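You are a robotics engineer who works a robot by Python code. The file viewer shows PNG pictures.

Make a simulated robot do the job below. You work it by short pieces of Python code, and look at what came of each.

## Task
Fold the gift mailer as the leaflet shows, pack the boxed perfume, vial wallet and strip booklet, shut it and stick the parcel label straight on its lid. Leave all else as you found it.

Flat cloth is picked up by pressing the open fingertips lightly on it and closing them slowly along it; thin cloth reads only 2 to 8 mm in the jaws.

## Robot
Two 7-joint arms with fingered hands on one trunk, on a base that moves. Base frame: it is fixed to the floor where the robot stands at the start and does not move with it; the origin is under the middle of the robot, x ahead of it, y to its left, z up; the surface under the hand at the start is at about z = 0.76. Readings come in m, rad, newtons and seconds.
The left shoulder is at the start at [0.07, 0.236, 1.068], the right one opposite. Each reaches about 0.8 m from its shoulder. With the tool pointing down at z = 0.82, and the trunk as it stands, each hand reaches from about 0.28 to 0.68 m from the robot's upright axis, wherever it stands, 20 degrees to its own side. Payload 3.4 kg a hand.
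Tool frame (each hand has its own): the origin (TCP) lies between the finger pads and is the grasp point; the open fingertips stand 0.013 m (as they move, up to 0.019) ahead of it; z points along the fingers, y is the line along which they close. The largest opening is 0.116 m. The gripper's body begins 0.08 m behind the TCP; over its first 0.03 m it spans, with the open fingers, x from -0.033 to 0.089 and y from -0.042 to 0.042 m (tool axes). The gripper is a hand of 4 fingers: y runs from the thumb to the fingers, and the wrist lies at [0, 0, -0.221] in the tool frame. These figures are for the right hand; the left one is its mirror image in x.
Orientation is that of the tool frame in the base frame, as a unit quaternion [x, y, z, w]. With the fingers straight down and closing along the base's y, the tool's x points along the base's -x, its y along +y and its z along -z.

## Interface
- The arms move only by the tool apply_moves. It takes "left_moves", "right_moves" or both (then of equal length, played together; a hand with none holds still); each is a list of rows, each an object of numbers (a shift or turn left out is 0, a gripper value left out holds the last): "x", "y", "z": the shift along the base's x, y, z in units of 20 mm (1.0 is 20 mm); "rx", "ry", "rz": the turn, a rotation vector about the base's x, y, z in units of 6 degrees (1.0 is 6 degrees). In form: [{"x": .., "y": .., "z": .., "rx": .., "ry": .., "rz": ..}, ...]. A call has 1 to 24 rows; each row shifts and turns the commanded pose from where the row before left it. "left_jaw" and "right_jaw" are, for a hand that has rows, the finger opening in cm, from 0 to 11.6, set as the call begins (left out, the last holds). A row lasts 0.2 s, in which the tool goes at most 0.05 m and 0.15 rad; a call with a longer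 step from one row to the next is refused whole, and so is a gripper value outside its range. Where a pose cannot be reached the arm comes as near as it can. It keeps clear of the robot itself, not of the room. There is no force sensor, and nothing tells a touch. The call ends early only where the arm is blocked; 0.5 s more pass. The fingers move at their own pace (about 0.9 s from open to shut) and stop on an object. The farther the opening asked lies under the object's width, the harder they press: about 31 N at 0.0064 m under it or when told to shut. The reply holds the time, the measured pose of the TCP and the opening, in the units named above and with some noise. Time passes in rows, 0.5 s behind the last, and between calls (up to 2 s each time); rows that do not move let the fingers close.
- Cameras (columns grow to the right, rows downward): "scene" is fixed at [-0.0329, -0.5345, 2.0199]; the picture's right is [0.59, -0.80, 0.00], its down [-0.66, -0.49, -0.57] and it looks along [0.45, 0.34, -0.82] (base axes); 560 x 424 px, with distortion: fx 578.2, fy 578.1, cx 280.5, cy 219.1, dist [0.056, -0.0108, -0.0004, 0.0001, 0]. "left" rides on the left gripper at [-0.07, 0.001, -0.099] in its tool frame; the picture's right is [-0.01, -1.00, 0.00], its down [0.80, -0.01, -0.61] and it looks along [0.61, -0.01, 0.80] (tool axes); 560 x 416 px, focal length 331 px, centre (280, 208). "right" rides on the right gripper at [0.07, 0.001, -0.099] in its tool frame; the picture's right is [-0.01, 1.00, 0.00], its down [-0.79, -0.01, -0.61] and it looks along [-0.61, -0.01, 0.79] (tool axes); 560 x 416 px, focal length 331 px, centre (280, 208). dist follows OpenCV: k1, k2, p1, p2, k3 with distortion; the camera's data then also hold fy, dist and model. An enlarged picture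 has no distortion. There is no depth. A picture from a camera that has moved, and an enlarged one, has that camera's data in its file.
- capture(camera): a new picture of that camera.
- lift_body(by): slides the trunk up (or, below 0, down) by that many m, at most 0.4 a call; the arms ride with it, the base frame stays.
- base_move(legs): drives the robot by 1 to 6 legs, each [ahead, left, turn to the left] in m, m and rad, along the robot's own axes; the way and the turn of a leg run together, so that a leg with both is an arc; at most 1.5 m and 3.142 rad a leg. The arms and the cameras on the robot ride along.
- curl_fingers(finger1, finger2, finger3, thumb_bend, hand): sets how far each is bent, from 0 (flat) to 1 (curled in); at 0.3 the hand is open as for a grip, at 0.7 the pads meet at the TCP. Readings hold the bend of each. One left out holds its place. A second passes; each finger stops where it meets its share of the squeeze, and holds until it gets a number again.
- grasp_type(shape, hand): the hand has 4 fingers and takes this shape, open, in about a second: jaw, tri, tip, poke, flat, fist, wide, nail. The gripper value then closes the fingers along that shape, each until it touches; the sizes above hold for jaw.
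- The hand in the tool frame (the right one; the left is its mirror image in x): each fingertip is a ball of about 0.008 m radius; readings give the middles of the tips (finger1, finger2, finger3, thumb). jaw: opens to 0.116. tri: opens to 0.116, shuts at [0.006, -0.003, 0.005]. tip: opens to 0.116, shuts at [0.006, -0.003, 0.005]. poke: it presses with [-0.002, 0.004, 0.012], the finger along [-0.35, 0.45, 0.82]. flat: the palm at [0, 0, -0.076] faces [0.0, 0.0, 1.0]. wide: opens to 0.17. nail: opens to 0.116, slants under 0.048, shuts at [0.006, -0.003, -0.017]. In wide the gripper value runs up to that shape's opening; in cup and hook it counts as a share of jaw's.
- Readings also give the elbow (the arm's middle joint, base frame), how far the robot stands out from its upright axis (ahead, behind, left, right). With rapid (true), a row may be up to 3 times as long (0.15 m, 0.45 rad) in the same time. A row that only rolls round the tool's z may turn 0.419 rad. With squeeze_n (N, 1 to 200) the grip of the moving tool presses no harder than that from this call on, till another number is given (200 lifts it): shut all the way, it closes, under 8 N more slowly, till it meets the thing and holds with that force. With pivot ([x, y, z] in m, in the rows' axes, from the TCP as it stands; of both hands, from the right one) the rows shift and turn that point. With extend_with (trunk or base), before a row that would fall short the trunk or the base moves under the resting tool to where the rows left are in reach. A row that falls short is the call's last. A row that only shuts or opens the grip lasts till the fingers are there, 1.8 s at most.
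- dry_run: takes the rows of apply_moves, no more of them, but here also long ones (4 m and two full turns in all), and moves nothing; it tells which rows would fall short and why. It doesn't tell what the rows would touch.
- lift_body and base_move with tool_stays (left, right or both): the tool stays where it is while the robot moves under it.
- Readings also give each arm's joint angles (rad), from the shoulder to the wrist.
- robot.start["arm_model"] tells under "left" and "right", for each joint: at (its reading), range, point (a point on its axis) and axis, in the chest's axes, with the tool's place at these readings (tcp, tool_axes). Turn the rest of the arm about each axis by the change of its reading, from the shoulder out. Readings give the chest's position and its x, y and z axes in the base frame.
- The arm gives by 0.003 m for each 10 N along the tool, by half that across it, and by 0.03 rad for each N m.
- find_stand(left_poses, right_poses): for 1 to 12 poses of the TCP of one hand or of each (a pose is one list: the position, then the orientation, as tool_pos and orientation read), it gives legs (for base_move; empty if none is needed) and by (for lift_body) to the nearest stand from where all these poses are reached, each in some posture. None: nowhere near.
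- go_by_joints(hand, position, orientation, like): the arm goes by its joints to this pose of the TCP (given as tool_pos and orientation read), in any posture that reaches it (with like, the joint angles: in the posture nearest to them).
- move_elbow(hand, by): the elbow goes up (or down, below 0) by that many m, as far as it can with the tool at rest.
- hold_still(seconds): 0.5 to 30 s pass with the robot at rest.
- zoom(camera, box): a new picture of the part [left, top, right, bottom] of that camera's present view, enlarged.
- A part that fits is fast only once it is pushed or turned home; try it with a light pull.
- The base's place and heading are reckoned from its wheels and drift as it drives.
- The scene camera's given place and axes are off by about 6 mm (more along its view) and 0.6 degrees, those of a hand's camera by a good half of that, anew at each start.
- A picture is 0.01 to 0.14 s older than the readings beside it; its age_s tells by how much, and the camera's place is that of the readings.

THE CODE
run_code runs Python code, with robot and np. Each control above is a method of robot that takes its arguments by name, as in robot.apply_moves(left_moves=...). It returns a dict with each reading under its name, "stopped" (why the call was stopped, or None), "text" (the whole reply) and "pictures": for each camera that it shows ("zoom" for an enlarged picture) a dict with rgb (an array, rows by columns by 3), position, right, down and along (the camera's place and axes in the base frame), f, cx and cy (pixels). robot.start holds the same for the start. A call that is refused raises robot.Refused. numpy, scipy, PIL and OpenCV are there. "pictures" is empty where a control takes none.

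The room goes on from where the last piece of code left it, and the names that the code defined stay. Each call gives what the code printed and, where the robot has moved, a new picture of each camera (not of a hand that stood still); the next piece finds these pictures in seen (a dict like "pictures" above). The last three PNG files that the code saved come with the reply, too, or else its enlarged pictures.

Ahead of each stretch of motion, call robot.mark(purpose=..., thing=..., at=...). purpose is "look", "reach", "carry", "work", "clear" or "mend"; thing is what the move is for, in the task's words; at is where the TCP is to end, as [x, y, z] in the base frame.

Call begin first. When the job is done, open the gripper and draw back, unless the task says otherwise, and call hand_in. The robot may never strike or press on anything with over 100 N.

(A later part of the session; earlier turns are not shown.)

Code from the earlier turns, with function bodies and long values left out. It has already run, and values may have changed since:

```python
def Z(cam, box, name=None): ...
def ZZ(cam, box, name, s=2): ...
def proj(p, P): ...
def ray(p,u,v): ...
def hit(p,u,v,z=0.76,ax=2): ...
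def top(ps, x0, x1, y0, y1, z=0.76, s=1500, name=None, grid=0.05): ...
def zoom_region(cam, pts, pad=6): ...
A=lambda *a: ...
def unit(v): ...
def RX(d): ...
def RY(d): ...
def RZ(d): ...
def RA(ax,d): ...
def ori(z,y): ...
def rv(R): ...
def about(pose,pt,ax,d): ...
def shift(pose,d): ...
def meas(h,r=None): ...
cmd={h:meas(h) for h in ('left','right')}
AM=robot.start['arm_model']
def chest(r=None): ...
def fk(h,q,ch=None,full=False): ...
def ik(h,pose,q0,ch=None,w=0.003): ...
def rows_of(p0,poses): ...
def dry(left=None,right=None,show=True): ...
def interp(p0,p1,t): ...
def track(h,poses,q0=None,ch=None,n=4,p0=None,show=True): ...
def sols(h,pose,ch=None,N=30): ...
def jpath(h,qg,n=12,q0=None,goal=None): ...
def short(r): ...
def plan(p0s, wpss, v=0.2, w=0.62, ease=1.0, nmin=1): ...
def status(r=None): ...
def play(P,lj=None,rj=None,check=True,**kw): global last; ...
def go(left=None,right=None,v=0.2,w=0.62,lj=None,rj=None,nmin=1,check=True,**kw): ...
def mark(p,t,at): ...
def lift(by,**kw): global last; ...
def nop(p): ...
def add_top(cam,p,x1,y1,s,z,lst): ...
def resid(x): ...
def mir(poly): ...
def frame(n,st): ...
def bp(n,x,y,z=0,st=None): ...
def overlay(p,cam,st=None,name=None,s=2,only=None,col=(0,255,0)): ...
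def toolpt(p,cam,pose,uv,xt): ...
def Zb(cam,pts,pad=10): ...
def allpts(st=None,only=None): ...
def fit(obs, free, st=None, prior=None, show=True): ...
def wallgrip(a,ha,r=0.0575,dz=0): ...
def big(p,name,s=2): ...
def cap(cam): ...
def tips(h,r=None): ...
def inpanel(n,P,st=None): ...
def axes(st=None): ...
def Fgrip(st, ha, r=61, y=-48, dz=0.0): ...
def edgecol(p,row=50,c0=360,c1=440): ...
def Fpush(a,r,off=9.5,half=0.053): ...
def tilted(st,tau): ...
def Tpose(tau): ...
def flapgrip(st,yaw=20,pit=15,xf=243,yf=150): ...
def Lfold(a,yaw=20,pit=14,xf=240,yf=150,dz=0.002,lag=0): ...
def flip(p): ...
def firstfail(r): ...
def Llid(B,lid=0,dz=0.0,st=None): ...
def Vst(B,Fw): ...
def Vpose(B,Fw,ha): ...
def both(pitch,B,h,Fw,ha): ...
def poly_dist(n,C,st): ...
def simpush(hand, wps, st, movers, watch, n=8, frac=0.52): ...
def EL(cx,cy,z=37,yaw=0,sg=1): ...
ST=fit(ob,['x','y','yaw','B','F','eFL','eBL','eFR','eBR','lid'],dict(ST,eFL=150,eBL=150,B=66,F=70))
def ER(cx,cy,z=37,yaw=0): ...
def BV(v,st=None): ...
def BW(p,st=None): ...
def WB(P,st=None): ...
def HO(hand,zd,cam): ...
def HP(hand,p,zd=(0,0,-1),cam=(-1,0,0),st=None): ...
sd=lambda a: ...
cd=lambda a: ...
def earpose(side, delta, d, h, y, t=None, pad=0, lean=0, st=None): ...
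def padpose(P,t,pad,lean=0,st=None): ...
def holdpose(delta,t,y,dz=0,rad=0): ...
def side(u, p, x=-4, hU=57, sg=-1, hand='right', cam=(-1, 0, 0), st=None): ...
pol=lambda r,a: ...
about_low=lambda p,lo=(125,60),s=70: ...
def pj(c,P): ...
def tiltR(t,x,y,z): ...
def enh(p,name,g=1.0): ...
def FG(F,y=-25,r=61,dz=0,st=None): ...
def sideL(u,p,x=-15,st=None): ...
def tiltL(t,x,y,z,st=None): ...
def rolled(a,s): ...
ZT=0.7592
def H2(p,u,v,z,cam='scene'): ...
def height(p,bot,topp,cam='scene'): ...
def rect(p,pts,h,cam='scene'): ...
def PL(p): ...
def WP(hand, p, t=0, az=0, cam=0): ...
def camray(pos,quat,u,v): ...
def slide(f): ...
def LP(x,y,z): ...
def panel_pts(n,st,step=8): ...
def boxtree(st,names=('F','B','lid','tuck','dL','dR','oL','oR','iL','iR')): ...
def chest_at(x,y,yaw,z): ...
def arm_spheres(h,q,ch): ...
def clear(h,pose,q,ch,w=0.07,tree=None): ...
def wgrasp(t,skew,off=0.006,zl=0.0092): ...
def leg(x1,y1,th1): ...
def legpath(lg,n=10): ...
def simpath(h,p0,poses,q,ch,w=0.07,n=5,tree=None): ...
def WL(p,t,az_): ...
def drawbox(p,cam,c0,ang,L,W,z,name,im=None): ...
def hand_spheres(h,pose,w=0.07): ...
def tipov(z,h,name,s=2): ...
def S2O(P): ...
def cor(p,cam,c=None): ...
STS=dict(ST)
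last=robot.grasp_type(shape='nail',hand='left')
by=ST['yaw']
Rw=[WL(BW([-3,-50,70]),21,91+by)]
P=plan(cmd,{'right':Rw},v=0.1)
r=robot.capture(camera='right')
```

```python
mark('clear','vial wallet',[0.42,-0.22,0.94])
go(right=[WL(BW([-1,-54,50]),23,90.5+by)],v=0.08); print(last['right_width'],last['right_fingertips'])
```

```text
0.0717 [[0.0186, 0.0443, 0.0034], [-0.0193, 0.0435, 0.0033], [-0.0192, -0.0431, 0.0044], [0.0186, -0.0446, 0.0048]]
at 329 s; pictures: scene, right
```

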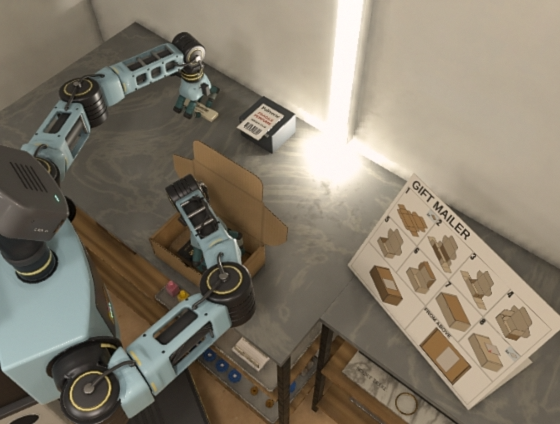

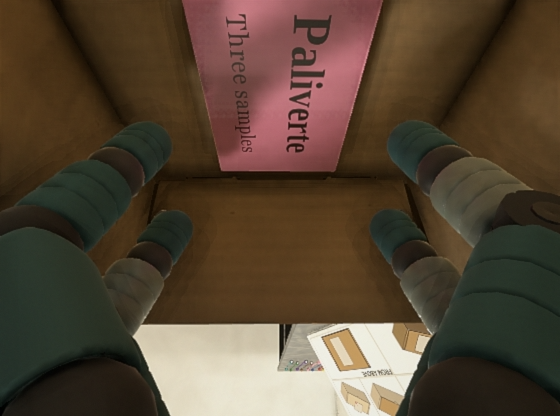

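```python
HELD={}
def lidframe(al,Bang):
    H=np.array([75+79.1*cd(Bang),0,79.1*sd(Bang)]); u=np.array([-cd(al),0,sd(al)]); n=np.array([-sd(al),0,-cd(al)]); return H,u,n
def flapP(h,al,ph,Bang,s=108,d=41,tilt=0,st=None):
    sg=1 if h=='left' else -1; H,u,n=lidframe(al,Bang); ey=np.array([0,sg,0.])
    dv=ey*cd(ph)+n*sd(ph); p=H+u*s+ey*105.4+dv*d
    zd=-(u*cd(tilt)+dv*sd(tilt))
    return HP(h,p,zd,dv,st)
def flapseq(h,tilt=0):
    return [flapP(h,96,0,85.5,150,tilt=tilt),flapP(h,96,0,85.5,tilt=tilt),flapP(h,94,45,87,tilt=tilt),flapP(h,88,93,89,tilt=tilt),flapP(h,66,93,89.5,tilt=tilt),flapP(h,44,93,89.5,tilt=tilt),flapP(h,44,93,89.5,150,tilt=tilt)]
def runq(h,poses,q,ch,n=4):
    for i in range(3): q,e,er=ik(h,poses[0],q,ch)
    out=[q]; em=e+.2*er
    for a,b in zip(poses,poses[1:]):
        for t in np.arange(1,n+1)/n:
            q,e,er=ik(h,interp(a,b,t),q,ch); em=max(em,e+.2*er)
        out.append(q)
    return np.array(out),em
for bx in (0.0,-0.05,-0.09):
  for zc in (1.10,1.20,1.27):
    ch=chest_at(bx+0.004,0.05,0,zc); print('--',bx,zc)
    for h,q0 in (('left',[1.35,0.8,-1.3,1.5,-1.6,1.6,0.8]),('right',[1.35,0.8,-1.3,1.5,1.5,-1.6,-2.3])):
        Q,em=runq(h,flapseq(h),np.array(q0),ch); print(h,'err %.3f'%em,'min',Q.min(0).round(2),'max',Q.max(0).round(2))
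    Q,em=runq('left',[HP('left',[10,-32,120],cam=(-1,0.05,0)),HP('left',[10,-32,9],cam=(-1,0.05,0))],np.array([1.3,0.4,-1.4,1.5,-1.6,1.6,2.6]),ch); print('booklet %.3f'%em,Q.round(2)[[0,-1]].tolist())
```

```text
-- 0.0 1.1
left err 0.031 min [ 0.85  0.42 -1.34  1.16 -2.86  1.74  0.76] max [ 1.63  0.73 -1.19  2.51 -1.55  2.01  3.  ]
right err 0.029 min [ 1.34  0.42 -1.65  1.16  0.49 -1.94 -2.37] max [ 1.63  0.77 -1.3   2.51  1.58 -1.67  0.21]
booklet 0.000 [[1.45, 0.16, -1.43, 1.46, -1.7, 1.68, 2.81], [1.29, 0.14, -1.57, 1.39, -1.84, 1.49, 2.77]]
-- 0.0 1.2
left err 0.040 min [ 0.76  0.47 -1.4   1.24 -2.86  1.54  0.77] max [ 1.46  0.81 -1.31  2.48 -1.63  1.76  3.  ]
right err 0.000 min [ 1.04  0.46 -1.74  1.25  0.12 -1.76 -2.37] max [ 1.46  0.76 -1.34  2.48  1.5  -1.55  0.19]
booklet 0.000 [[1.29, 0.15, -1.54, 1.4, -1.84, 1.51, 2.78], [1.12, 0.07, -1.65, 1.17, -1.95, 1.31, 2.69]]
-- 0.0 1.27
left err 0.064 min [ 0.74  0.45 -1.46  1.2  -2.86  1.36  0.74] max [ 1.35  0.82 -1.38  2.32 -1.7   1.63  3.  ]
right err 0.000 min [ 0.84  0.45 -1.75  1.2  -0.08 -1.64 -2.4 ] max [ 1.35  0.75 -1.37  2.31  1.43 -1.44  0.19]
booklet 0.000 [[1.18, 0.11, -1.61, 1.28, -1.92, 1.39, 2.73], [1.0, -0.05, -1.69, 0.89, -1.98, 1.16, 2.58]]
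-- -0.05 1.1
left err 0.000 min [ 0.98  0.19 -1.37  0.69 -2.75  1.61  0.5 ] max [ 1.69  0.75 -1.2   2.47 -1.62  1.9   3.  ]
right err 0.000 min [ 1.3   0.19 -1.56  0.69  0.51 -1.91 -2.63] max [ 1.68  0.77 -1.29  2.47  1.51 -1.58  0.08]
booklet 0.000 [[1.48, 0.07, -1.44, 1.19, -1.7, 1.65, 2.63], [1.31, 0.04, -1.55, 1.1, -1.81, 1.46, 2.59]]
-- -0.05 1.2
left err 0.024 min [ 0.84  0.26 -1.46  0.82 -2.86  1.45  0.55] max [ 1.51  0.78 -1.34  2.34 -1.67  1.74  3.  ]
right err 0.000 min [ 1.05  0.26 -1.66  0.83  0.2  -1.74 -2.58] max [ 1.5   0.77 -1.34  2.35  1.46 -1.45  0.1 ]
booklet 0.000 [[1.32, 0.05, -1.53, 1.12, -1.8, 1.49, 2.59], [1.14, -0.07, -1.62, 0.83, -1.88, 1.28, 2.48]]
-- -0.05 1.27
left err 0.047 min [ 0.81  0.23 -1.51  0.76 -2.86  1.28  0.51] max [ 1.4   0.77 -1.39  2.18 -1.71  1.61  3.  ]
right err 0.000 min [ 0.89  0.24 -1.67  0.76  0.02 -1.62 -2.62] max [ 1.39  0.74 -1.37  2.19  1.42 -1.33  0.13]
booklet 0.002 [[1.21, -0.01, -1.59, 0.97, -1.86, 1.36, 2.53], [1.0, -0.35, -1.62, 0.23, -1.87, 1.09, 2.19]]
-- -0.09 1.1
left err 0.249 min [ 1.11 -0.33 -1.49  0.03 -2.67  1.55  0.25] max [ 1.74  0.74 -1.27  2.34 -1.7   1.83  3.  ]
right err 0.248 min [ 1.28 -0.33 -1.5   0.03  0.53 -1.83 -2.89] max [ 1.74  0.76 -1.38  2.33  1.45 -1.51 -0.02]
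booklet 0.000 [[1.51, -0.04, -1.45, 0.9, -1.7, 1.63, 2.45], [1.33, -0.09, -1.54, 0.78, -1.78, 1.44, 2.4]]
-- -0.09 1.2
left err 0.239 min [ 0.9  -0.33 -1.55  0.03 -2.86  1.37  0.24] max [ 1.57  0.75 -1.36  2.22 -1.71  1.67  3.  ]
right err 0.238 min [ 1.08 -0.34 -1.62  0.03  0.26 -1.68 -2.89] max [ 1.57  0.75 -1.4   2.22  1.42 -1.36  0.05]
booklet 0.004 [[1.34, -0.08, -1.53, 0.81, -1.77, 1.46, 2.41], [1.15, -0.36, -1.57, 0.21, -1.81, 1.22, 2.14]]
-- -0.09 1.27
left err 0.218 min [ 0.86 -0.33 -1.58  0.03 -2.86  1.22  0.24] max [ 1.45  0.73 -1.42  2.06 -1.72  1.55  3.  ]
right err 0.200 min [ 1.18 -0.34 -1.91  0.03  0.18 -1.55 -2.89] max [ 1.45  0.67 -1.41  2.07  1.41 -1.22  0.28]
booklet 0.033 [[1.23, -0.19, -1.58, 0.57, -1.8, 1.32, 2.31], [1.02, -0.34, -1.6, 0.2, -1.85, 1.03, 2.14]]
at 329 s; pictures: none, as the robot has not moved
```

```python
import itertools,time
RG={h:np.array(AM[h]['range']) for h in AM}; print(RG['left'].round(2).tolist())
def flapseq(h,tilt=0,ae=45):
    return [flapP(h,96,0,85.5,150,tilt=tilt),flapP(h,96,0,85.5,tilt=tilt),flapP(h,94,45,87,tilt=tilt),flapP(h,88,93,89,tilt=tilt),flapP(h,66,93,89.5,tilt=tilt),flapP(h,ae,93,89.5,tilt=tilt),flapP(h,ae,93,89.5,140,tilt=tilt)]
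t0=time.time(); res=[]
for bx,byy,yaw,zc in itertools.product((-0.01,-0.04),(0.02,-0.04),(0,10,-10),(1.10,1.17)):
    ch=chest_at(bx+0.004,byy,yaw,zc); row=[]
    for h,q0 in (('left',[1.35,0.8,-1.3,1.5,-1.6,1.6,0.8]),('right',[1.35,0.8,-1.3,1.5,1.5,-1.6,-2.3])):
        Q,em=runq(h,flapseq(h),np.array(q0),ch,2); m=np.minimum(Q-RG[h][:,0],RG[h][:,1]-Q).min(0); row.append((round(em,3),m[[1,3,4,5,6]].round(2).tolist()))
    print(bx,byy,yaw,zc,row)
print(time.time()-t0)
```

```text
[[-1.15, 2.97], [-0.4, 2.57], [-2.57, 2.57], [0.03, 2.51], [-2.86, 2.86], [-2.01, 2.01], [-3.0, 3.0]]
-0.01 0.02 0 1.1 [(np.float64(0.031), [0.86, 0.0, 0.12, 0.07, 0.0]), (np.float64(0.0), [0.7, 0.03, 1.3, 0.08, 0.62])]
-0.01 0.02 0 1.17 [(np.float64(0.017), [0.9, 0.0, 0.0, 0.19, 0.0]), (np.float64(0.0), [0.74, 0.11, 1.35, 0.2, 0.64])]
-0.01 0.02 10 1.1 [(np.float64(0.0), [0.47, 0.04, 0.18, 0.11, 0.0]), (np.float64(0.031), [1.04, 0.0, 1.26, 0.04, 0.76])]
-0.01 0.02 10 1.17 [(np.float64(0.006), [0.53, 0.12, 0.0, 0.22, 0.0]), (np.float64(0.009), [1.08, 0.0, 1.31, 0.17, 0.76])]
-0.01 0.02 -10 1.1 [(np.float64(0.075), [1.2, 0.0, 0.13, 0.0, 0.0]), (np.float64(0.0), [0.28, 0.17, 1.36, 0.12, 0.36])]
-0.01 0.02 -10 1.17 [(np.float64(0.057), [1.24, 0.0, 0.0, 0.18, 0.0]), (np.float64(0.0), [0.35, 0.24, 1.39, 0.22, 0.43])]
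-0.01 -0.04 0 1.1 [(np.float64(0.057), [0.99, 0.0, 0.31, 0.06, 0.0]), (np.float64(0.0), [0.51, 0.2, 1.31, 0.1, 0.65])]
-0.01 -0.04 0 1.17 [(np.float64(0.032), [1.03, 0.0, 0.0, 0.19, 0.0]), (np.float64(0.0), [0.56, 0.27, 1.36, 0.21, 0.68])]
-0.01 -0.04 10 1.1 [(np.float64(0.01), [0.61, 0.0, 0.26, 0.1, 0.02]), (np.float64(0.0), [0.87, 0.06, 1.26, 0.07, 0.83])]
-0.01 -0.04 10 1.17 [(np.float64(0.0), [0.66, 0.05, 0.01, 0.21, 0.0]), (np.float64(0.0), [0.91, 0.14, 1.32, 0.12, 0.83])]
-0.01 -0.04 -10 1.1 [(np.float64(0.102), [1.17, 0.0, 0.47, 0.03, 0.0]), (np.float64(0.008), [0.01, 0.16, 1.37, 0.16, 0.3])]
-0.01 -0.04 -10 1.17 [(np.float64(0.078), [1.17, 0.0, 0.0, 0.18, 0.0]), (np.float64(0.0), [0.05, 0.26, 1.41, 0.25, 0.34])]
-0.04 0.02 0 1.1 [(np.float64(0.003), [0.73, 0.0, 0.17, 0.09, 0.0]), (np.float64(0.0), [0.57, 0.12, 1.35, 0.1, 0.46])]
-0.04 0.02 0 1.17 [(np.float64(0.008), [0.78, 0.07, 0.0, 0.21, 0.0]), (np.float64(0.0), [0.62, 0.19, 1.38, 0.21, 0.5])]
-0.04 0.02 10 1.1 [(np.float64(0.192), [0.0, 0.0, 0.24, 0.15, 0.0]), (np.float64(0.01), [0.95, 0.0, 1.3, 0.06, 0.65])]
-0.04 0.02 10 1.17 [(np.float64(0.193), [0.0, 0.0, 0.02, 0.26, 0.0]), (np.float64(0.0), [0.99, 0.04, 1.34, 0.19, 0.66])]
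-0.04 0.02 -10 1.1 [(np.float64(0.049), [1.1, 0.0, 0.17, 0.05, 0.0]), (np.float64(0.045), [0.0, 0.01, 1.28, 0.18, 0.18])]
-0.04 0.02 -10 1.17 [(np.float64(0.029), [1.15, 0.0, 0.0, 0.19, 0.0]), (np.float64(0.049), [0.0, 0.02, 1.36, 0.28, 0.18])]
-0.04 -0.04 0 1.1 [(np.float64(0.025), [0.86, 0.0, 0.26, 0.08, 0.0]), (np.float64(0.0), [0.33, 0.28, 1.37, 0.12, 0.43])]
-0.04 -0.04 0 1.17 [(np.float64(0.001), [0.91, 0.0, 0.0, 0.2, 0.0]), (np.float64(0.0), [0.41, 0.34, 1.39, 0.23, 0.5])]
-0.04 -0.04 10 1.1 [(np.float64(0.322), [0.01, 0.0, 1.08, 0.13, 1.05]), (np.float64(0.0), [0.78, 0.13, 1.31, 0.08, 0.7])]
-0.04 -0.04 10 1.17 [(np.float64(0.0), [0.4, 0.15, 0.06, 0.24, 0.03]), (np.float64(0.0), [0.82, 0.2, 1.35, 0.2, 0.72])]
-0.04 -0.04 -10 1.1 [(np.float64(0.071), [1.18, 0.0, 0.39, 0.04, 0.0]), (np.float64(0.035), [0.01, 0.16, 1.36, 0.22, 0.28])]
-0.04 -0.04 -10 1.17 [(np.float64(0.046), [1.23, 0.0, 0.0, 0.18, 0.0]), (np.float64(0.026), [0.01, 0.16, 1.41, 0.33, 0.28])]
40.420310497283936
at 329 s; pictures: none, as the robot has not moved
```

```python
def mapto(pose,stand):
    x0,y0,th0=last['robot x, y, heading']; zc=last['chest position'][2]
    R=RZ(np.degrees(th0)-stand[2]); return (R@(pose[0]-np.array([stand[0],stand[1],stand[3]]))+np.array([x0,y0,zc]),R@pose[1])
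def drystand(h,poses,stand):
    r=robot.dry_run(**{h+'_moves':rows_of(cmd[h],[mapto(p,stand) for p in poses])}); return r['text'].split('\n')[0][:230]
def fseq(h,tilt=0):
    sg=1 if h=='left' else -1
    return [WP(h,[0.50,0.05+sg*0.3,0.98],0,0,90 if h=='left' else -150),flapP(h,96,0,85.5,150,tilt=tilt),flapP(h,96,0,85.5,tilt=tilt),flapP(h,94,45,87,tilt=tilt),flapP(h,88,93,89,tilt=tilt)]+[flapP(h,a,93,89.5,tilt=tilt) for a in (70,60,55,50,45)]+[flapP(h,45,93,89.5,135,tilt=tilt)]
for stand in ((-0.03,0.05,0,1.10),(-0.04,0.02,0,1.10),(-0.04,0.02,0,1.15),(-0.02,-0.04,10,1.12),(-0.02,-0.04,10,1.17),(-0.02,0.0,7,1.12),(-0.04,-0.04,5,1.14)):
    print(stand); 
    for h in ('left','right'): print('  ',drystand(h,fseq(h),stand))
```

```text
(-0.03, 0.05, 0, 1.1)
   left hand would fall short: row 6, 7, 8, 9, 10, 11 (row 6: the arm would meet the other arm; short by 0.025 m and 0.227 rad; the last pose is in reach with the trunk moved by 0.1 m; with extend_with the robot looks for a place fro
   every row is in reach
(-0.04, 0.02, 0, 1.1)
   left hand would fall short: row 6, 7, 8, 9, 10, 11 (row 6: the arm would meet the other arm; short by 0.019 m and 0.157 rad; the last pose is in reach with the trunk moved by -0.15 m; with extend_with the robot looks for a place f
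   every row is in reach
(-0.04, 0.02, 0, 1.15)
   left hand would fall short: row 6, 7, 8, 9, 10, 11 (row 6: the arm would meet the other arm; short by 0.02 m and 0.175 rad; the last pose is in reach with the trunk moved by 0.15 m; with extend_with the robot looks for a place fro
   every row is in reach
(-0.02, -0.04, 10, 1.12)
   left hand would fall short: row 6, 7, 8, 9, 10, 11 (row 6: the arm would meet the other arm; short by 0.016 m and 0.14 rad; the last pose is in reach with the trunk moved by -0.2 m; with extend_with the robot looks for a place fro
   every row is in reach
(-0.02, -0.04, 10, 1.17)
   left hand would fall short: row 6, 7, 8, 9, 10, 11 (row 6: the arm would meet the other arm; short by 0.005 m and 0.052 rad; the last pose is in reach with the trunk moved by 0.15 m; with extend_with the robot looks for a place fr
   every row is in reach
(-0.02, 0.0, 7, 1.12)
   left hand would fall short: row 6, 7, 8, 9, 10, 11 (row 6: the arm would meet the other arm; short by 0.023 m and 0.209 rad; the last pose is in reach with the trunk moved by 0.1 m; with extend_with the robot looks for a place fro
   every row is in reach
(-0.04, -0.04, 5, 1.14)
   left hand would fall short: row 6, 7, 8, 9, 10, 11 (row 6: the arm would meet the other arm; short by 0.014 m and 0.122 rad; the last pose is in reach with the trunk moved by -0.2 m; with extend_with the robot looks for a place fr
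   every row is in reach
at 329 s; pictures: scene
```

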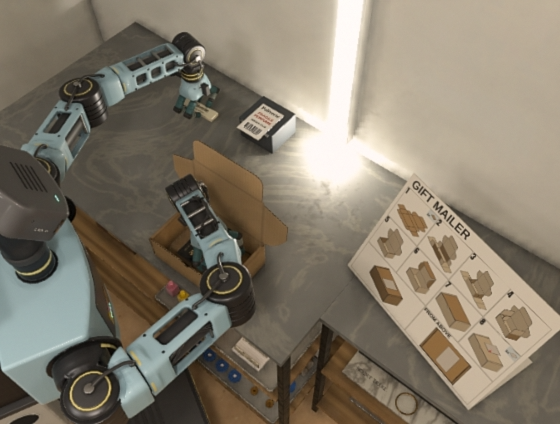

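```python
def drystand2(Ls,Rs,stand):
    r=robot.dry_run(left_moves=rows_of(cmd['left'],[mapto(p,stand) for p in Ls]),right_moves=rows_of(cmd['right'],[mapto(p,stand) for p in Rs]))
    return ' | '.join(l[:150] for l in r['text'].split('\n') if 'fingertips' not in l)
for stand in ((-0.03,0.05,0,1.10),(-0.05,0.05,0,1.10),(-0.04,0.02,0,1.10),(-0.04,0.02,0,1.15),(-0.02,-0.04,10,1.12),(-0.02,-0.04,10,1.17),(-0.02,0.0,7,1.12),(-0.04,-0.04,5,1.14),(-0.04,-0.04,0,1.14)):
    print(stand,drystand2(fseq('left'),fseq('right'),stand))
```

```text
(-0.03, 0.05, 0, 1.1) every row is in reach
(-0.05, 0.05, 0, 1.1) every row is in reach
(-0.04, 0.02, 0, 1.1) every row is in reach
(-0.04, 0.02, 0, 1.15) every row is in reach
(-0.02, -0.04, 10, 1.12) every row is in reach
(-0.02, -0.04, 10, 1.17) every row is in reach
(-0.02, 0.0, 7, 1.12) every row is in reach
(-0.04, -0.04, 5, 1.14) every row is in reach
(-0.04, -0.04, 0, 1.14) left hand would fall short: row 11 (row 11: joint 4, 7 at its end (1 is at the shoulder); short by 0.013 m and 0.0 rad; the last pose is in reach with
at 329 s; pictures: scene
```

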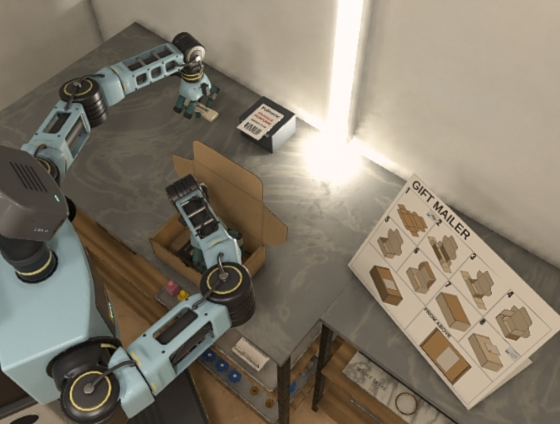

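```python
def fseq(h,ph=93,ae=45,tilt=0):
    sg=1 if h=='left' else -1
    return [WP(h,[0.50,0.05+sg*0.3,0.98],0,0,90 if h=='left' else -150),flapP(h,96,0,85.5,150,tilt=tilt),flapP(h,96,0,85.5,tilt=tilt),flapP(h,94,45,87,tilt=tilt),flapP(h,88,ph,89,tilt=tilt)]+[flapP(h,a,ph,89.5,tilt=tilt) for a in (70,60,55,50,ae)]+[flapP(h,ae,ph,89.5,135,tilt=tilt)]
for stand in ((-0.04,0.05,0,1.10),(-0.04,0.02,0,1.10),(-0.04,0.02,0,1.05),(-0.02,-0.02,8,1.10),(-0.02,0.02,8,1.10)):
  for ph,ae in ((99,43),(105,43),(112,43)):
    print(stand,ph,ae,drystand2(fseq('left',ph,ae),fseq('right',93,ae),stand))
```

```text
(-0.04, 0.05, 0, 1.1) 99 43 every row is in reach
(-0.04, 0.05, 0, 1.1) 105 43 left hand would fall short: row 10, 11 (row 10: joint 5, 7 at its end (1 is at the shoulder); short by 0.007 m and 0.052 rad; the last pose is in reac
(-0.04, 0.05, 0, 1.1) 112 43 left hand would fall short: row 10, 11 (row 10: joint 5, 7 at its end (1 is at the shoulder); short by 0.014 m and 0.122 rad; the last pose is in reac
(-0.04, 0.02, 0, 1.1) 99 43 left hand would fall short: row 11 (row 11: joint 4, 5, 7 at its end (1 is at the shoulder); short by 0.005 m and 0.0 rad; the last pose is in reach w
(-0.04, 0.02, 0, 1.1) 105 43 left hand would fall short: row 10, 11 (row 10: joint 5, 7 at its end (1 is at the shoulder); short by 0.004 m and 0.035 rad; the last pose is in reac
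(-0.04, 0.02, 0, 1.1) 112 43 left hand would fall short: row 10, 11 (row 10: joint 5, 7 at its end (1 is at the shoulder); short by 0.009 m and 0.07 rad; the last pose is in reach
(-0.04, 0.02, 0, 1.05) 99 43 left hand would fall short: row 11 (row 11: joint 4, 7 at its end (1 is at the shoulder); short by 0.013 m and 0.0 rad; the last pose is in reach with
(-0.04, 0.02, 0, 1.05) 105 43 left hand would fall short: row 11 (row 11: joint 4, 7 at its end (1 is at the shoulder); short by 0.007 m and 0.0 rad; the last pose is in reach with
(-0.04, 0.02, 0, 1.05) 112 43 left hand would fall short: row 7, 8, 9, 10, 11 (row 7: joint 3, 7 at its end (1 is at the shoulder); short by 0.017 m and 0.14 rad; the last pose is 
(-0.02, -0.02, 8, 1.1) 99 43 left hand would fall short: row 11 (row 11: joint 4, 7 at its end (1 is at the shoulder); short by 0.006 m and 0.0 rad; the last pose is in reach with
(-0.02, -0.02, 8, 1.1) 105 43 every row is in reach
(-0.02, -0.02, 8, 1.1) 112 43 every row is in reach
(-0.02, 0.02, 8, 1.1) 99 43 right hand would fall short: row 10, 11 (row 10: joint 4 at its end (1 is at the shoulder); short by 0.008 m and 0.07 rad; the last pose is in reach w
(-0.02, 0.02, 8, 1.1) 105 43 left hand would fall short: row 11 (row 11: joint 5, 7 at its end (1 is at the shoulder); short by 0.009 m and 0.017 rad; the last pose is in reach wi | right hand would fall short: row 10, 11 (row 10: joint 4 at its end (1 is at the shoulder); short by 0.008 m and 0.07 rad; the last pose is in reach w
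(-0.02, 0.02, 8, 1.1) 112 43 left hand would fall short: row 10, 11 (row 10: joint 5, 7 at its end (1 is at the shoulder); short by 0.008 m and 0.07 rad; the last pose is in reach | right hand would fall short: row 10, 11 (row 10: joint 4 at its end (1 is at the shoulder); short by 0.008 m and 0.07 rad; the last pose is in reach w
at 329 s; pictures: scene
```

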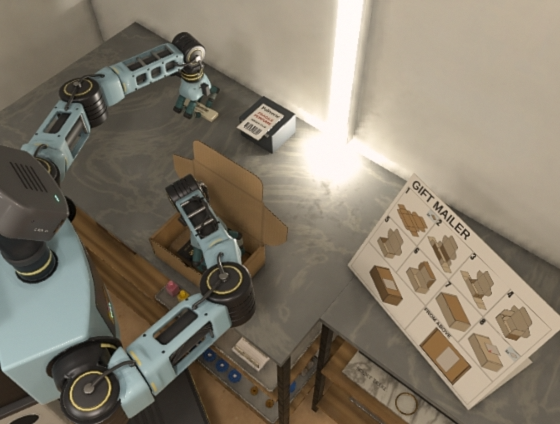

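```python
Rw=[WL(BW([-8,-52,118]),14,96+by),WP('right',[0.425,-0.11,0.91],0,0,140),WP('right',[0.43,-0.22,0.96],0,0,195)]
Lw=[WP('left',[0.70,0.385,0.85],0,0,103),WP('left',[0.60,0.385,0.875],0,0,122),WP('left',[0.50,0.36,0.89],0,0,145)]
simpath('left',cmd['left'],Lw,np.array(last['left_joint angles']),chest(),0.1)
mark('carry','strip booklet',BW([10,-32,9]))
go(left=Lw,right=Rw,v=[0.14,0.2,0.2],w=0.72,lj=0,rj=7.2); status(); print(last['left_fingertips'])
z1=ZZ('scene',[140,190,290,303],'z1.png')
```

```text
[0.7   0.385 0.85 ] err 0.000 [ 1.21  1.42 -1.23  1.4  -1.62  1.55  0.67] {'leaf': 0.591, 'box': 0.159, 'wall': 0.148, 'table': 0.047} [0.41 0.49 1.08]
[0.6   0.385 0.875] err 0.000 [ 1.2   1.78 -1.25  1.91 -1.52  1.51  1.17] {'leaf': 0.587, 'box': 0.103, 'wall': 0.224, 'table': 0.083} [0.34 0.54 1.11]
[0.5  0.36 0.89] err 0.000 [ 1.24  2.05 -1.25  2.34 -1.45  1.48  1.74] {'leaf': 0.57, 'box': 0.079, 'wall': 0.328, 'table': 0.106} [0.26 0.55 1.14]
left [0.4985 0.3577 0.8908] err mm [-1.5 -2.3  0.8] deg [ 0.1 -0.  -0.3] w 0.0277 q [ 1.25  2.06 -1.27  2.35 -1.46  1.47  1.74] elb [0.26 0.55 1.14]
right [ 0.4276 -0.2199  0.9597] err mm [-2.4  0.1 -0.3] deg [ 0.1 -0.2  0.1] w 0.0717 q [ 1.65  0.62 -1.41  1.7   1.66 -1.76 -1.22] elb [ 0.16 -0.37  1.12]
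stopped None t 333.1 chest [0.0645, 0.1028, 1.099] base [0.0556, 0.1043, -0.478]
[[-0.0194, 0.0217, -0.0178], [0.0187, 0.0208, -0.0183], [0.0189, -0.0216, -0.0187], [-0.0185, -0.0205, -0.0179]]
at 333 s; pictures: scene, right, left, z1.png
```

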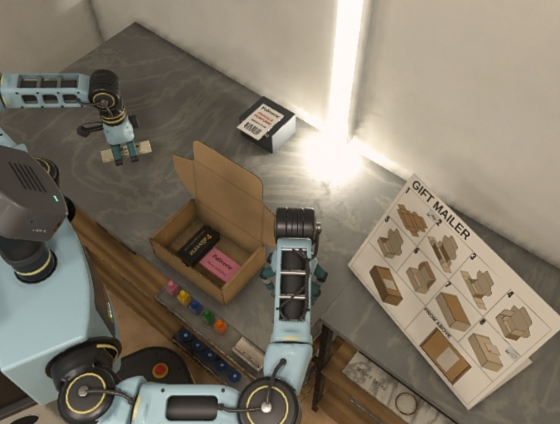

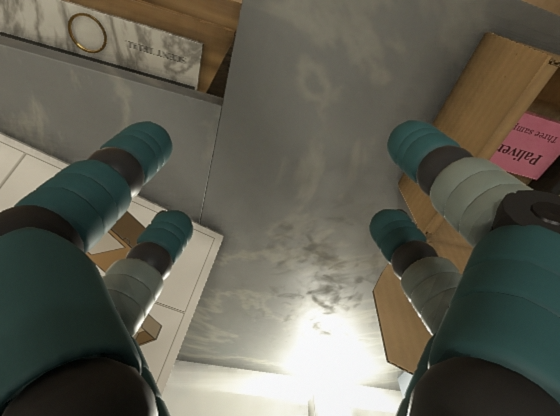

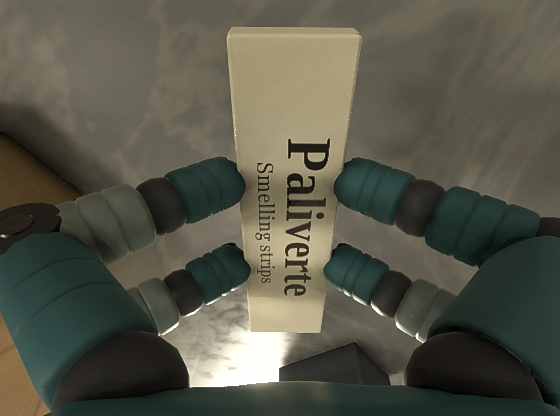

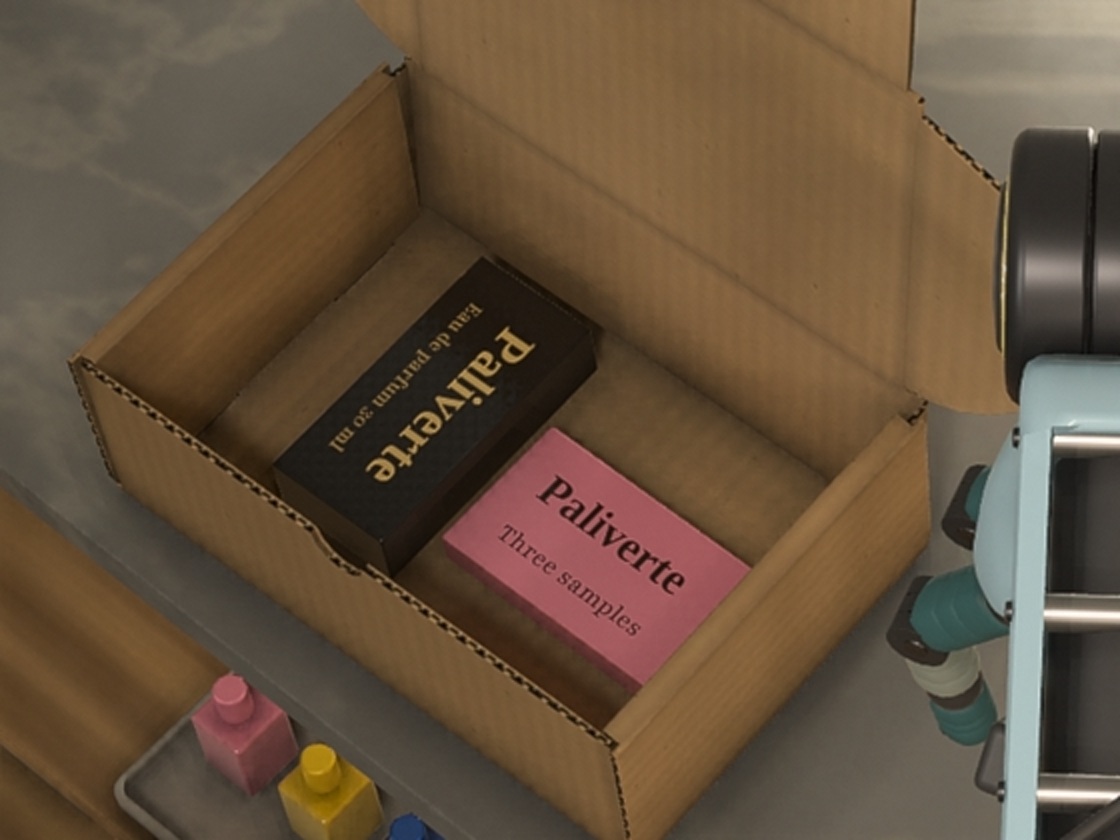

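```python
last=robot.base_move(legs=[leg(-0.04,0.05,0)],tool_stays='both')
print(last['text'][:20]); status(); print(last['left_fingertips'])
ps=cap('scene')
z4=Z('scene',[75,105,175,180]); tipov(z4,'left','z4.png')
z5=Z('scene',[235,245,335,320]); tipov(z5,'right','z5.png')
pr=cap('right'); overlay(pr,'right',ST,'pr.png',only=['base','F','B','oR','sR','lid','dR'])
```

```text
clock: 337.6
left_to
left [0.499  0.3573 0.8913] err mm [-1.  -2.7  1.3] deg [0.  0.1 0.1] w 0.0276 q [ 1.35  0.9  -1.21  1.47 -1.73  1.74  1.48] elb [0.22 0.48 1.07]
right [ 0.4281 -0.2203  0.9597] err mm [-1.9 -0.3 -0.3] deg [ 0.2 -0.1 -0.1] w 0.0717 q [ 1.63  1.06 -1.38  1.83  1.66 -1.78 -1.04] elb [ 0.2  -0.41  1.11]
stopped None t 337.6 chest [-0.0297, 0.0477, 1.0986] base [-0.0302, 0.0457, 0.007]
[[-0.0194, 0.0217, -0.0178], [0.0187, 0.0208, -0.0183], [0.0188, -0.0211, -0.0175], [-0.0185, -0.0205, -0.0179]]
at 338 s; pictures: scene, z4.png, z5.png, pr.png
```

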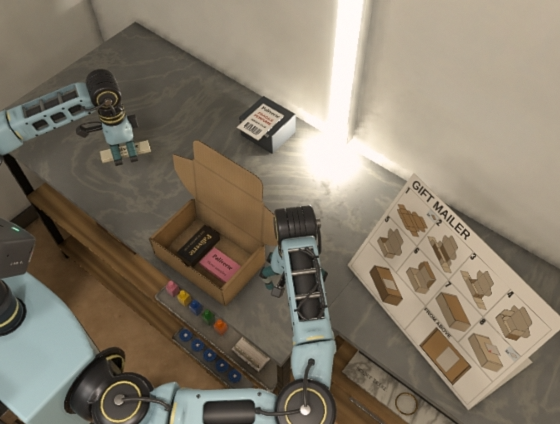

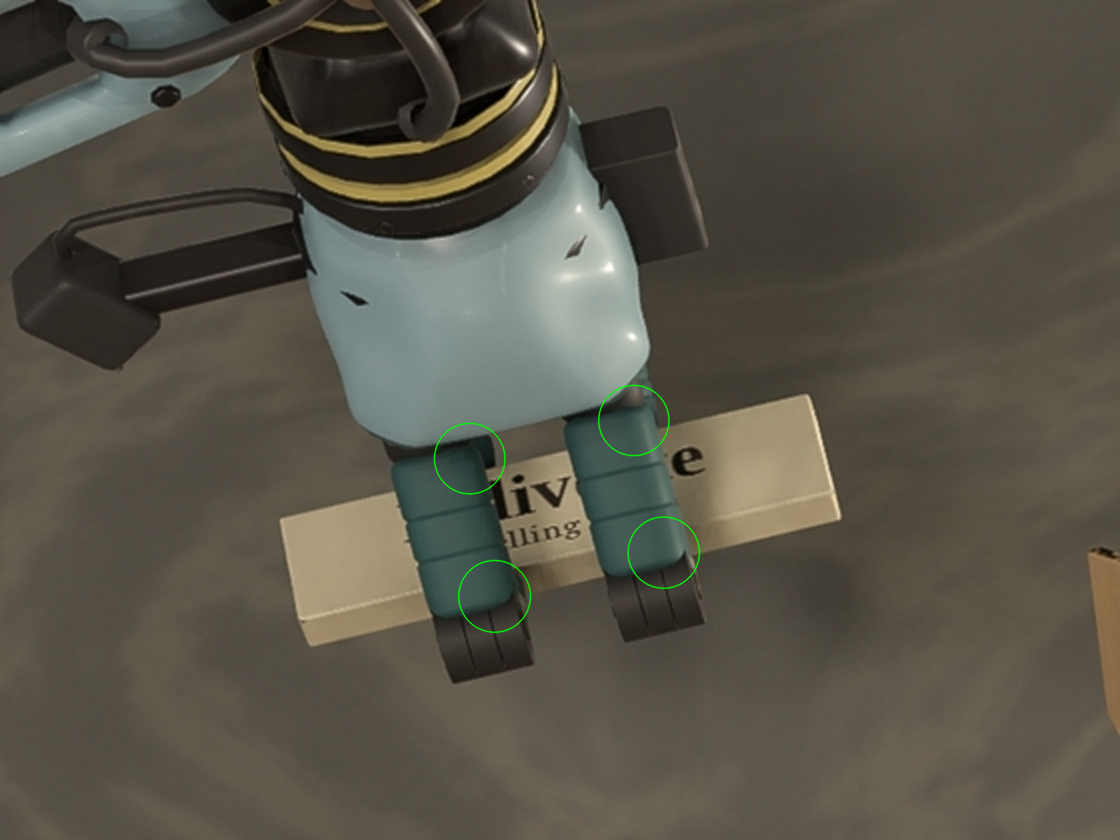

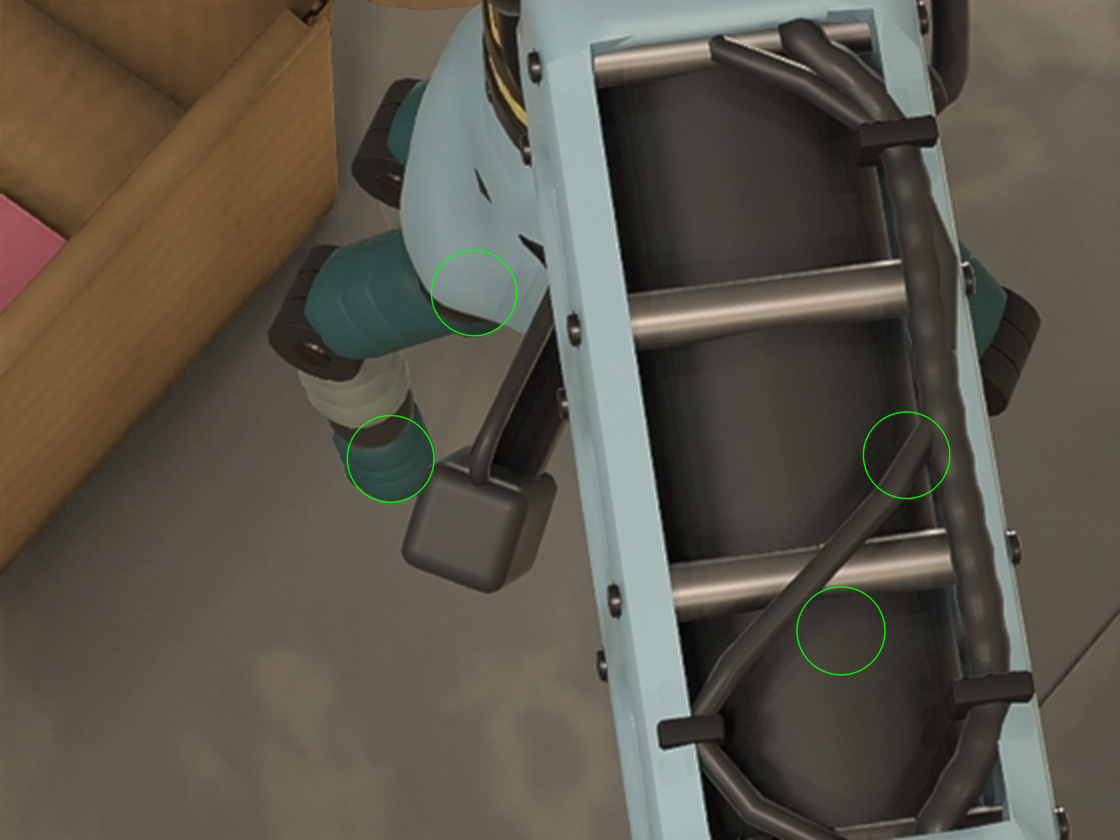

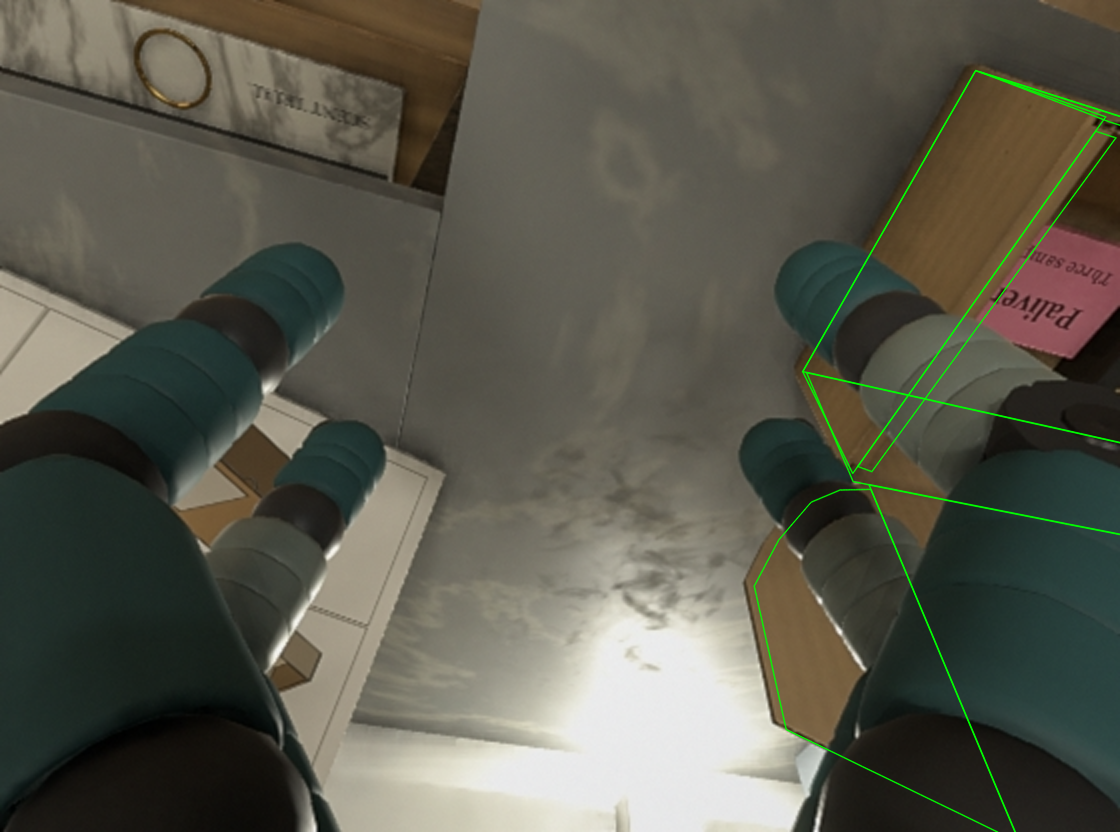

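```python
ODO=[0.0010,0.0020,0.65]
c_=S2O([STS['x'],STS['y'],0]); ST.update(x=c_[0],y=c_[1],yaw=STS['yaw']+ODO[2]); by=ST['yaw']; BOX=boxtree(ST)
cmd['left']=shift(meas('left'),[0.001,0.0025,-0.001]); 
Lw=[WP('left',[0.44,0.25,0.885],0,0,163),WP('left',[0.438,0.12,0.875],0,0,174),WP('left',BW([7,-30,102]),0,0,179+by)]
HELD={'left':np.array([[a,b,-0.012,0.005] for a in(-0.056,0,0.056) for b in(-0.012,0.012)])}
simpath('left',cmd['left'],Lw+[WP('left',BW([10,-30,10]),0,0,179+by)],np.array(last['left_joint angles']),chest(),0.085)
go(left=Lw,v=0.18,lj=0); status()
pl=cap('left'); overlay(pl,'left',ST,'pl.png',only=['base','F','B','sL','iL','iR','sR','lid'])
z1=ZZ('scene',[140,190,290,303],'z1.png')
```

```text
[0.44  0.25  0.885] err 0.000 [ 1.3   0.83 -1.21  1.79 -1.72  1.76  2.18] {'leaf': 0.485, 'box': 0.032, 'wall': 0.433, 'table': 0.113} [0.23 0.47 1.05]
[0.438 0.12  0.875] err 0.000 [ 1.32  0.45 -1.27  1.65 -1.78  1.77  2.6 ] {'leaf': 0.369, 'box': 0.022, 'wall': 0.478, 'table': 0.103} [0.29 0.38 1.04]
[0.451 0.018 0.862] err 0.000 [ 1.35  0.1  -1.33  1.31 -1.84  1.72  2.71] {'leaf': 0.278, 'box': 0.016, 'wall': 0.468, 'table': 0.09} [0.31 0.28 1.05]
[0.454 0.018 0.77 ] err 0.000 [ 1.22  0.08 -1.43  1.22 -1.94  1.55  2.66] {'leaf': 0.254, 'box': 0.006, 'wall': 0.465, 'table': -0.002} [0.3  0.28 1.01]
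left [0.4493 0.0164 0.8623] err mm [-1.5 -2.  -0.2] deg [ 0.2 -0.1 -0.2] w 0.0276 q [ 1.34  0.1  -1.32  1.33 -1.85  1.73  2.72] elb [0.3  0.28 1.04]
right [ 0.4293 -0.222   0.9589] err mm [-0.7 -2.  -1.1] deg [ 0.2 -0.1 -0.1] w 0.0717 q [ 1.63  1.06 -1.38  1.83  1.66 -1.78 -1.04] elb [ 0.2  -0.41  1.11]
stopped None t 341.2 chest [-0.03, 0.047, 1.0967] base [-0.0302, 0.0458, 0.007]
at 341 s; pictures: scene, left, pl.png, z1.png
```

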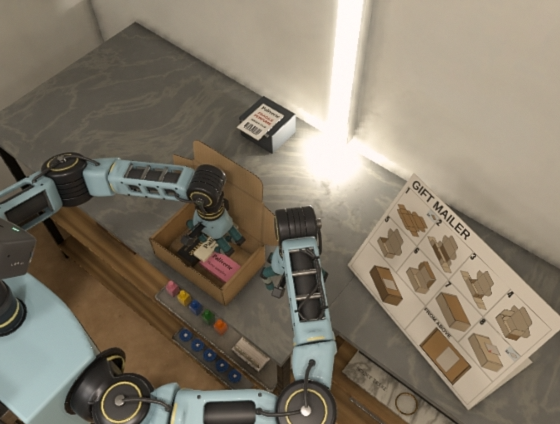

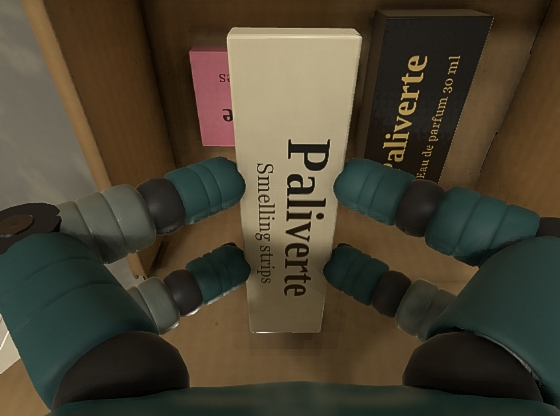

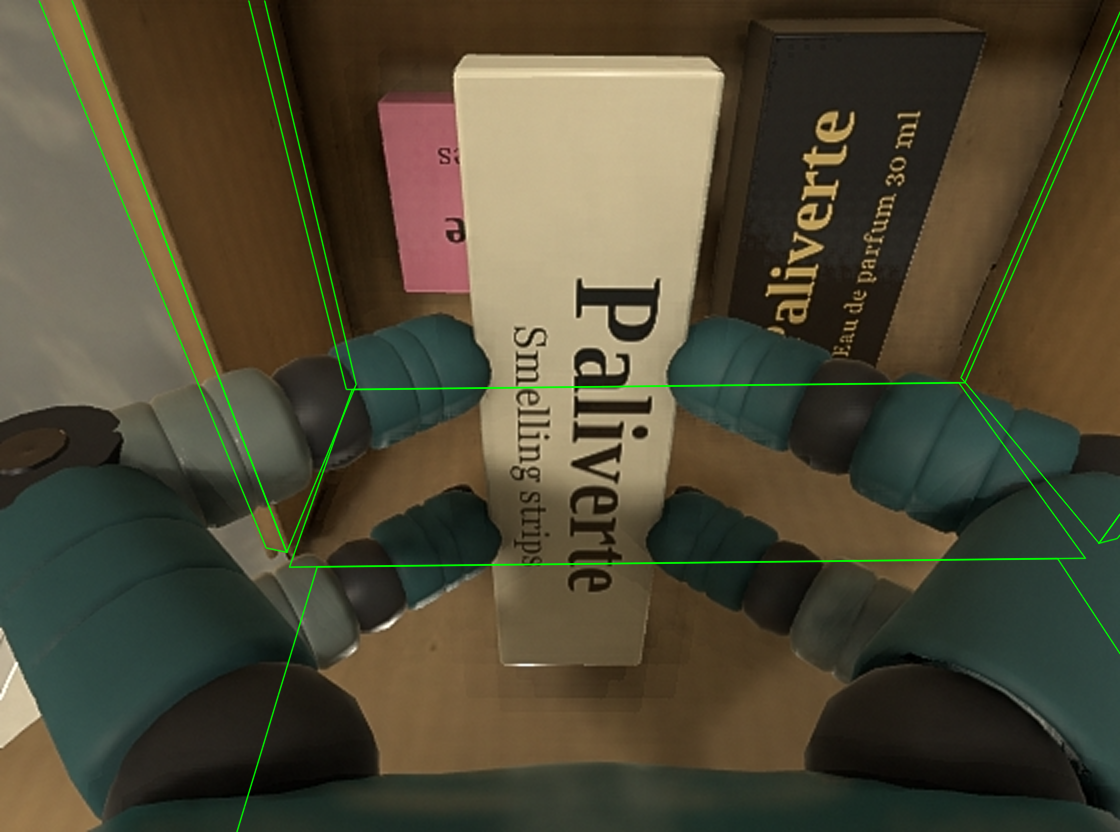

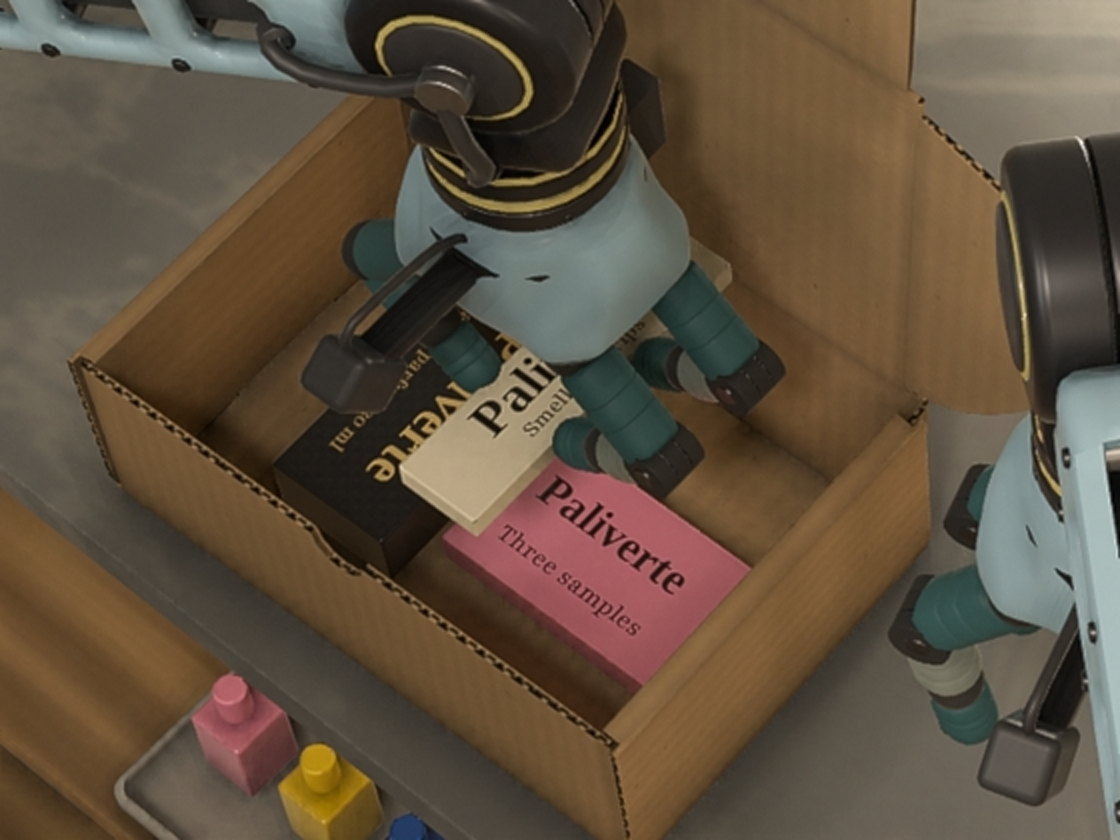

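```python
Pm,Rm=meas('left'); zt_=Pm[2]+0.0162
for uv in ((456,71),(722,72),(502,664),(641,664)): print('booklet',((H2(pl,*uv,zt_,'left')-Pm)*1000).round(1))
c=cor(z1,'scene')
for uv,xo in (((681,470),-0.028),((762,378),0.010)): print('knuckle',((np.array(hit(c,uv[0]/2,uv[1]/2,Pm[0]+xo,0))-Pm)*1000).round(1))
for uv in ((378,102),(404,292)): print('wallet',WB(H2(pl,*uv,ZT+.0157,'left')).round(1))
for uv in ((773,32),(985,31)): print('perfume',WB(H2(pl,*uv,ZT+.0275,'left')).round(1))
for uv in ((290,0),(345,330),(1100,20),(965,370)): print('inner wall foot',WB(H2(pl,*uv,ZT+.003,'left')).round(1))
for uv in ((47,0),(95,50),(200,330)): print('spine',WB(H2(pl,*uv,ZT+.083,'left')).round(1))
for uv in ((555,427),(444,537),(752,566)): print('wallet scene',WB(H2(z1,*uv,ZT+.0157)).round(1))
```

```text
booklet [-57.6 -15.   16.2]
booklet [-57.1  15.4  16.2]
booklet [ 62.1 -17.6  16.2]
booklet [62.9 13.6 16.2]
knuckle [-28.  -73.9  63.9]
knuckle [ 10.  -73.9  66.8]
wallet [-26.9 -82.4  14.4]
wallet [ 27.8 -83.9  14.4]
perfume [-43.5  14.7  26.2]
perfume [-43.2  64.   26.2]
inner wall foot [ -48.6 -103.9    1.7]
inner wall foot [  48.4 -109.8    1.7]
inner wall foot [-42.2 107.3   1.7]
inner wall foot [ 67.9 111.9   1.7]
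spine [ -56.2 -114.    81.7]
spine [ -49.3 -109.6   81.7]
spine [   2.1 -110.2   81.7]
wallet scene [27.   5.3 14.4]
wallet scene [-27.9   6.3  14.4]
wallet scene [ 26.2 -82.1  14.4]
at 341 s; pictures: none, as the robot has not moved
```

```python
c=cor(pl,'left')
for uv in ((35,440),(120,445),(30,408)): print(((np.array(hit(c,uv[0]/2,uv[1]/2,Pm[0]-0.028,0))-Pm)*1000).round(1))
for uv in ((325,412),(838,418)): print('mid joint',((np.array(hit(c,uv[0]/2,uv[1]/2,Pm[0]-0.019,0))-Pm)*1000).round(1))
for uv in ((425,368),(735,372)): print('tip',((np.array(hit(c,uv[0]/2,uv[1]/2,Pm[0]-0.019,0))-Pm)*1000).round(1))
```

```text
[-28.  -59.6  45.5]
[-28.  -50.   46.5]
[-28.  -63.8  39.7]
mid joint [-19.  -35.2  29.3]
mid joint [-19.   32.6  32.1]
tip [-19.  -23.4  18.8]
tip [-19.   21.5  21.1]
at 341 s; pictures: none, as the robot has not moved
```

```python
pB=WP('left',BW([9.3,-28.6,8.2]),0,0,179.5+by)
go(left=[shift(pB,[0,0,0.02]),pB],v=[0.12,0.04],lj=0); status(); print(WB(meas('left')[0]).round(1),last['left_fingertips'])
z1=ZZ('scene',[140,190,290,303],'z1.png')
```

```text
left [0.4537 0.0184 0.7689] err mm [ 0.6 -1.4  0.2] deg [-0.1 -0.2 -0.2] w 0.0276 q [ 1.21  0.09 -1.42  1.25 -1.95  1.56  2.68] elb [0.29 0.28 1.01]
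right [ 0.4293 -0.2221  0.9589] err mm [-0.7 -2.1 -1.1] deg [ 0.2 -0.1 -0.1] w 0.0717 q [ 1.63  1.06 -1.38  1.83  1.66 -1.78 -1.04] elb [ 0.2  -0.41  1.11]
stopped None t 342.9 chest [-0.03, 0.047, 1.0967] base [-0.0302, 0.0458, 0.007]
[  9.9 -30.    8.4] [[-0.0194, 0.0217, -0.0178], [0.0187, 0.0208, -0.0183], [0.0188, -0.0211, -0.0175], [-0.0185, -0.0205, -0.0179]]
at 343 s; pictures: scene, left, z1.png
```

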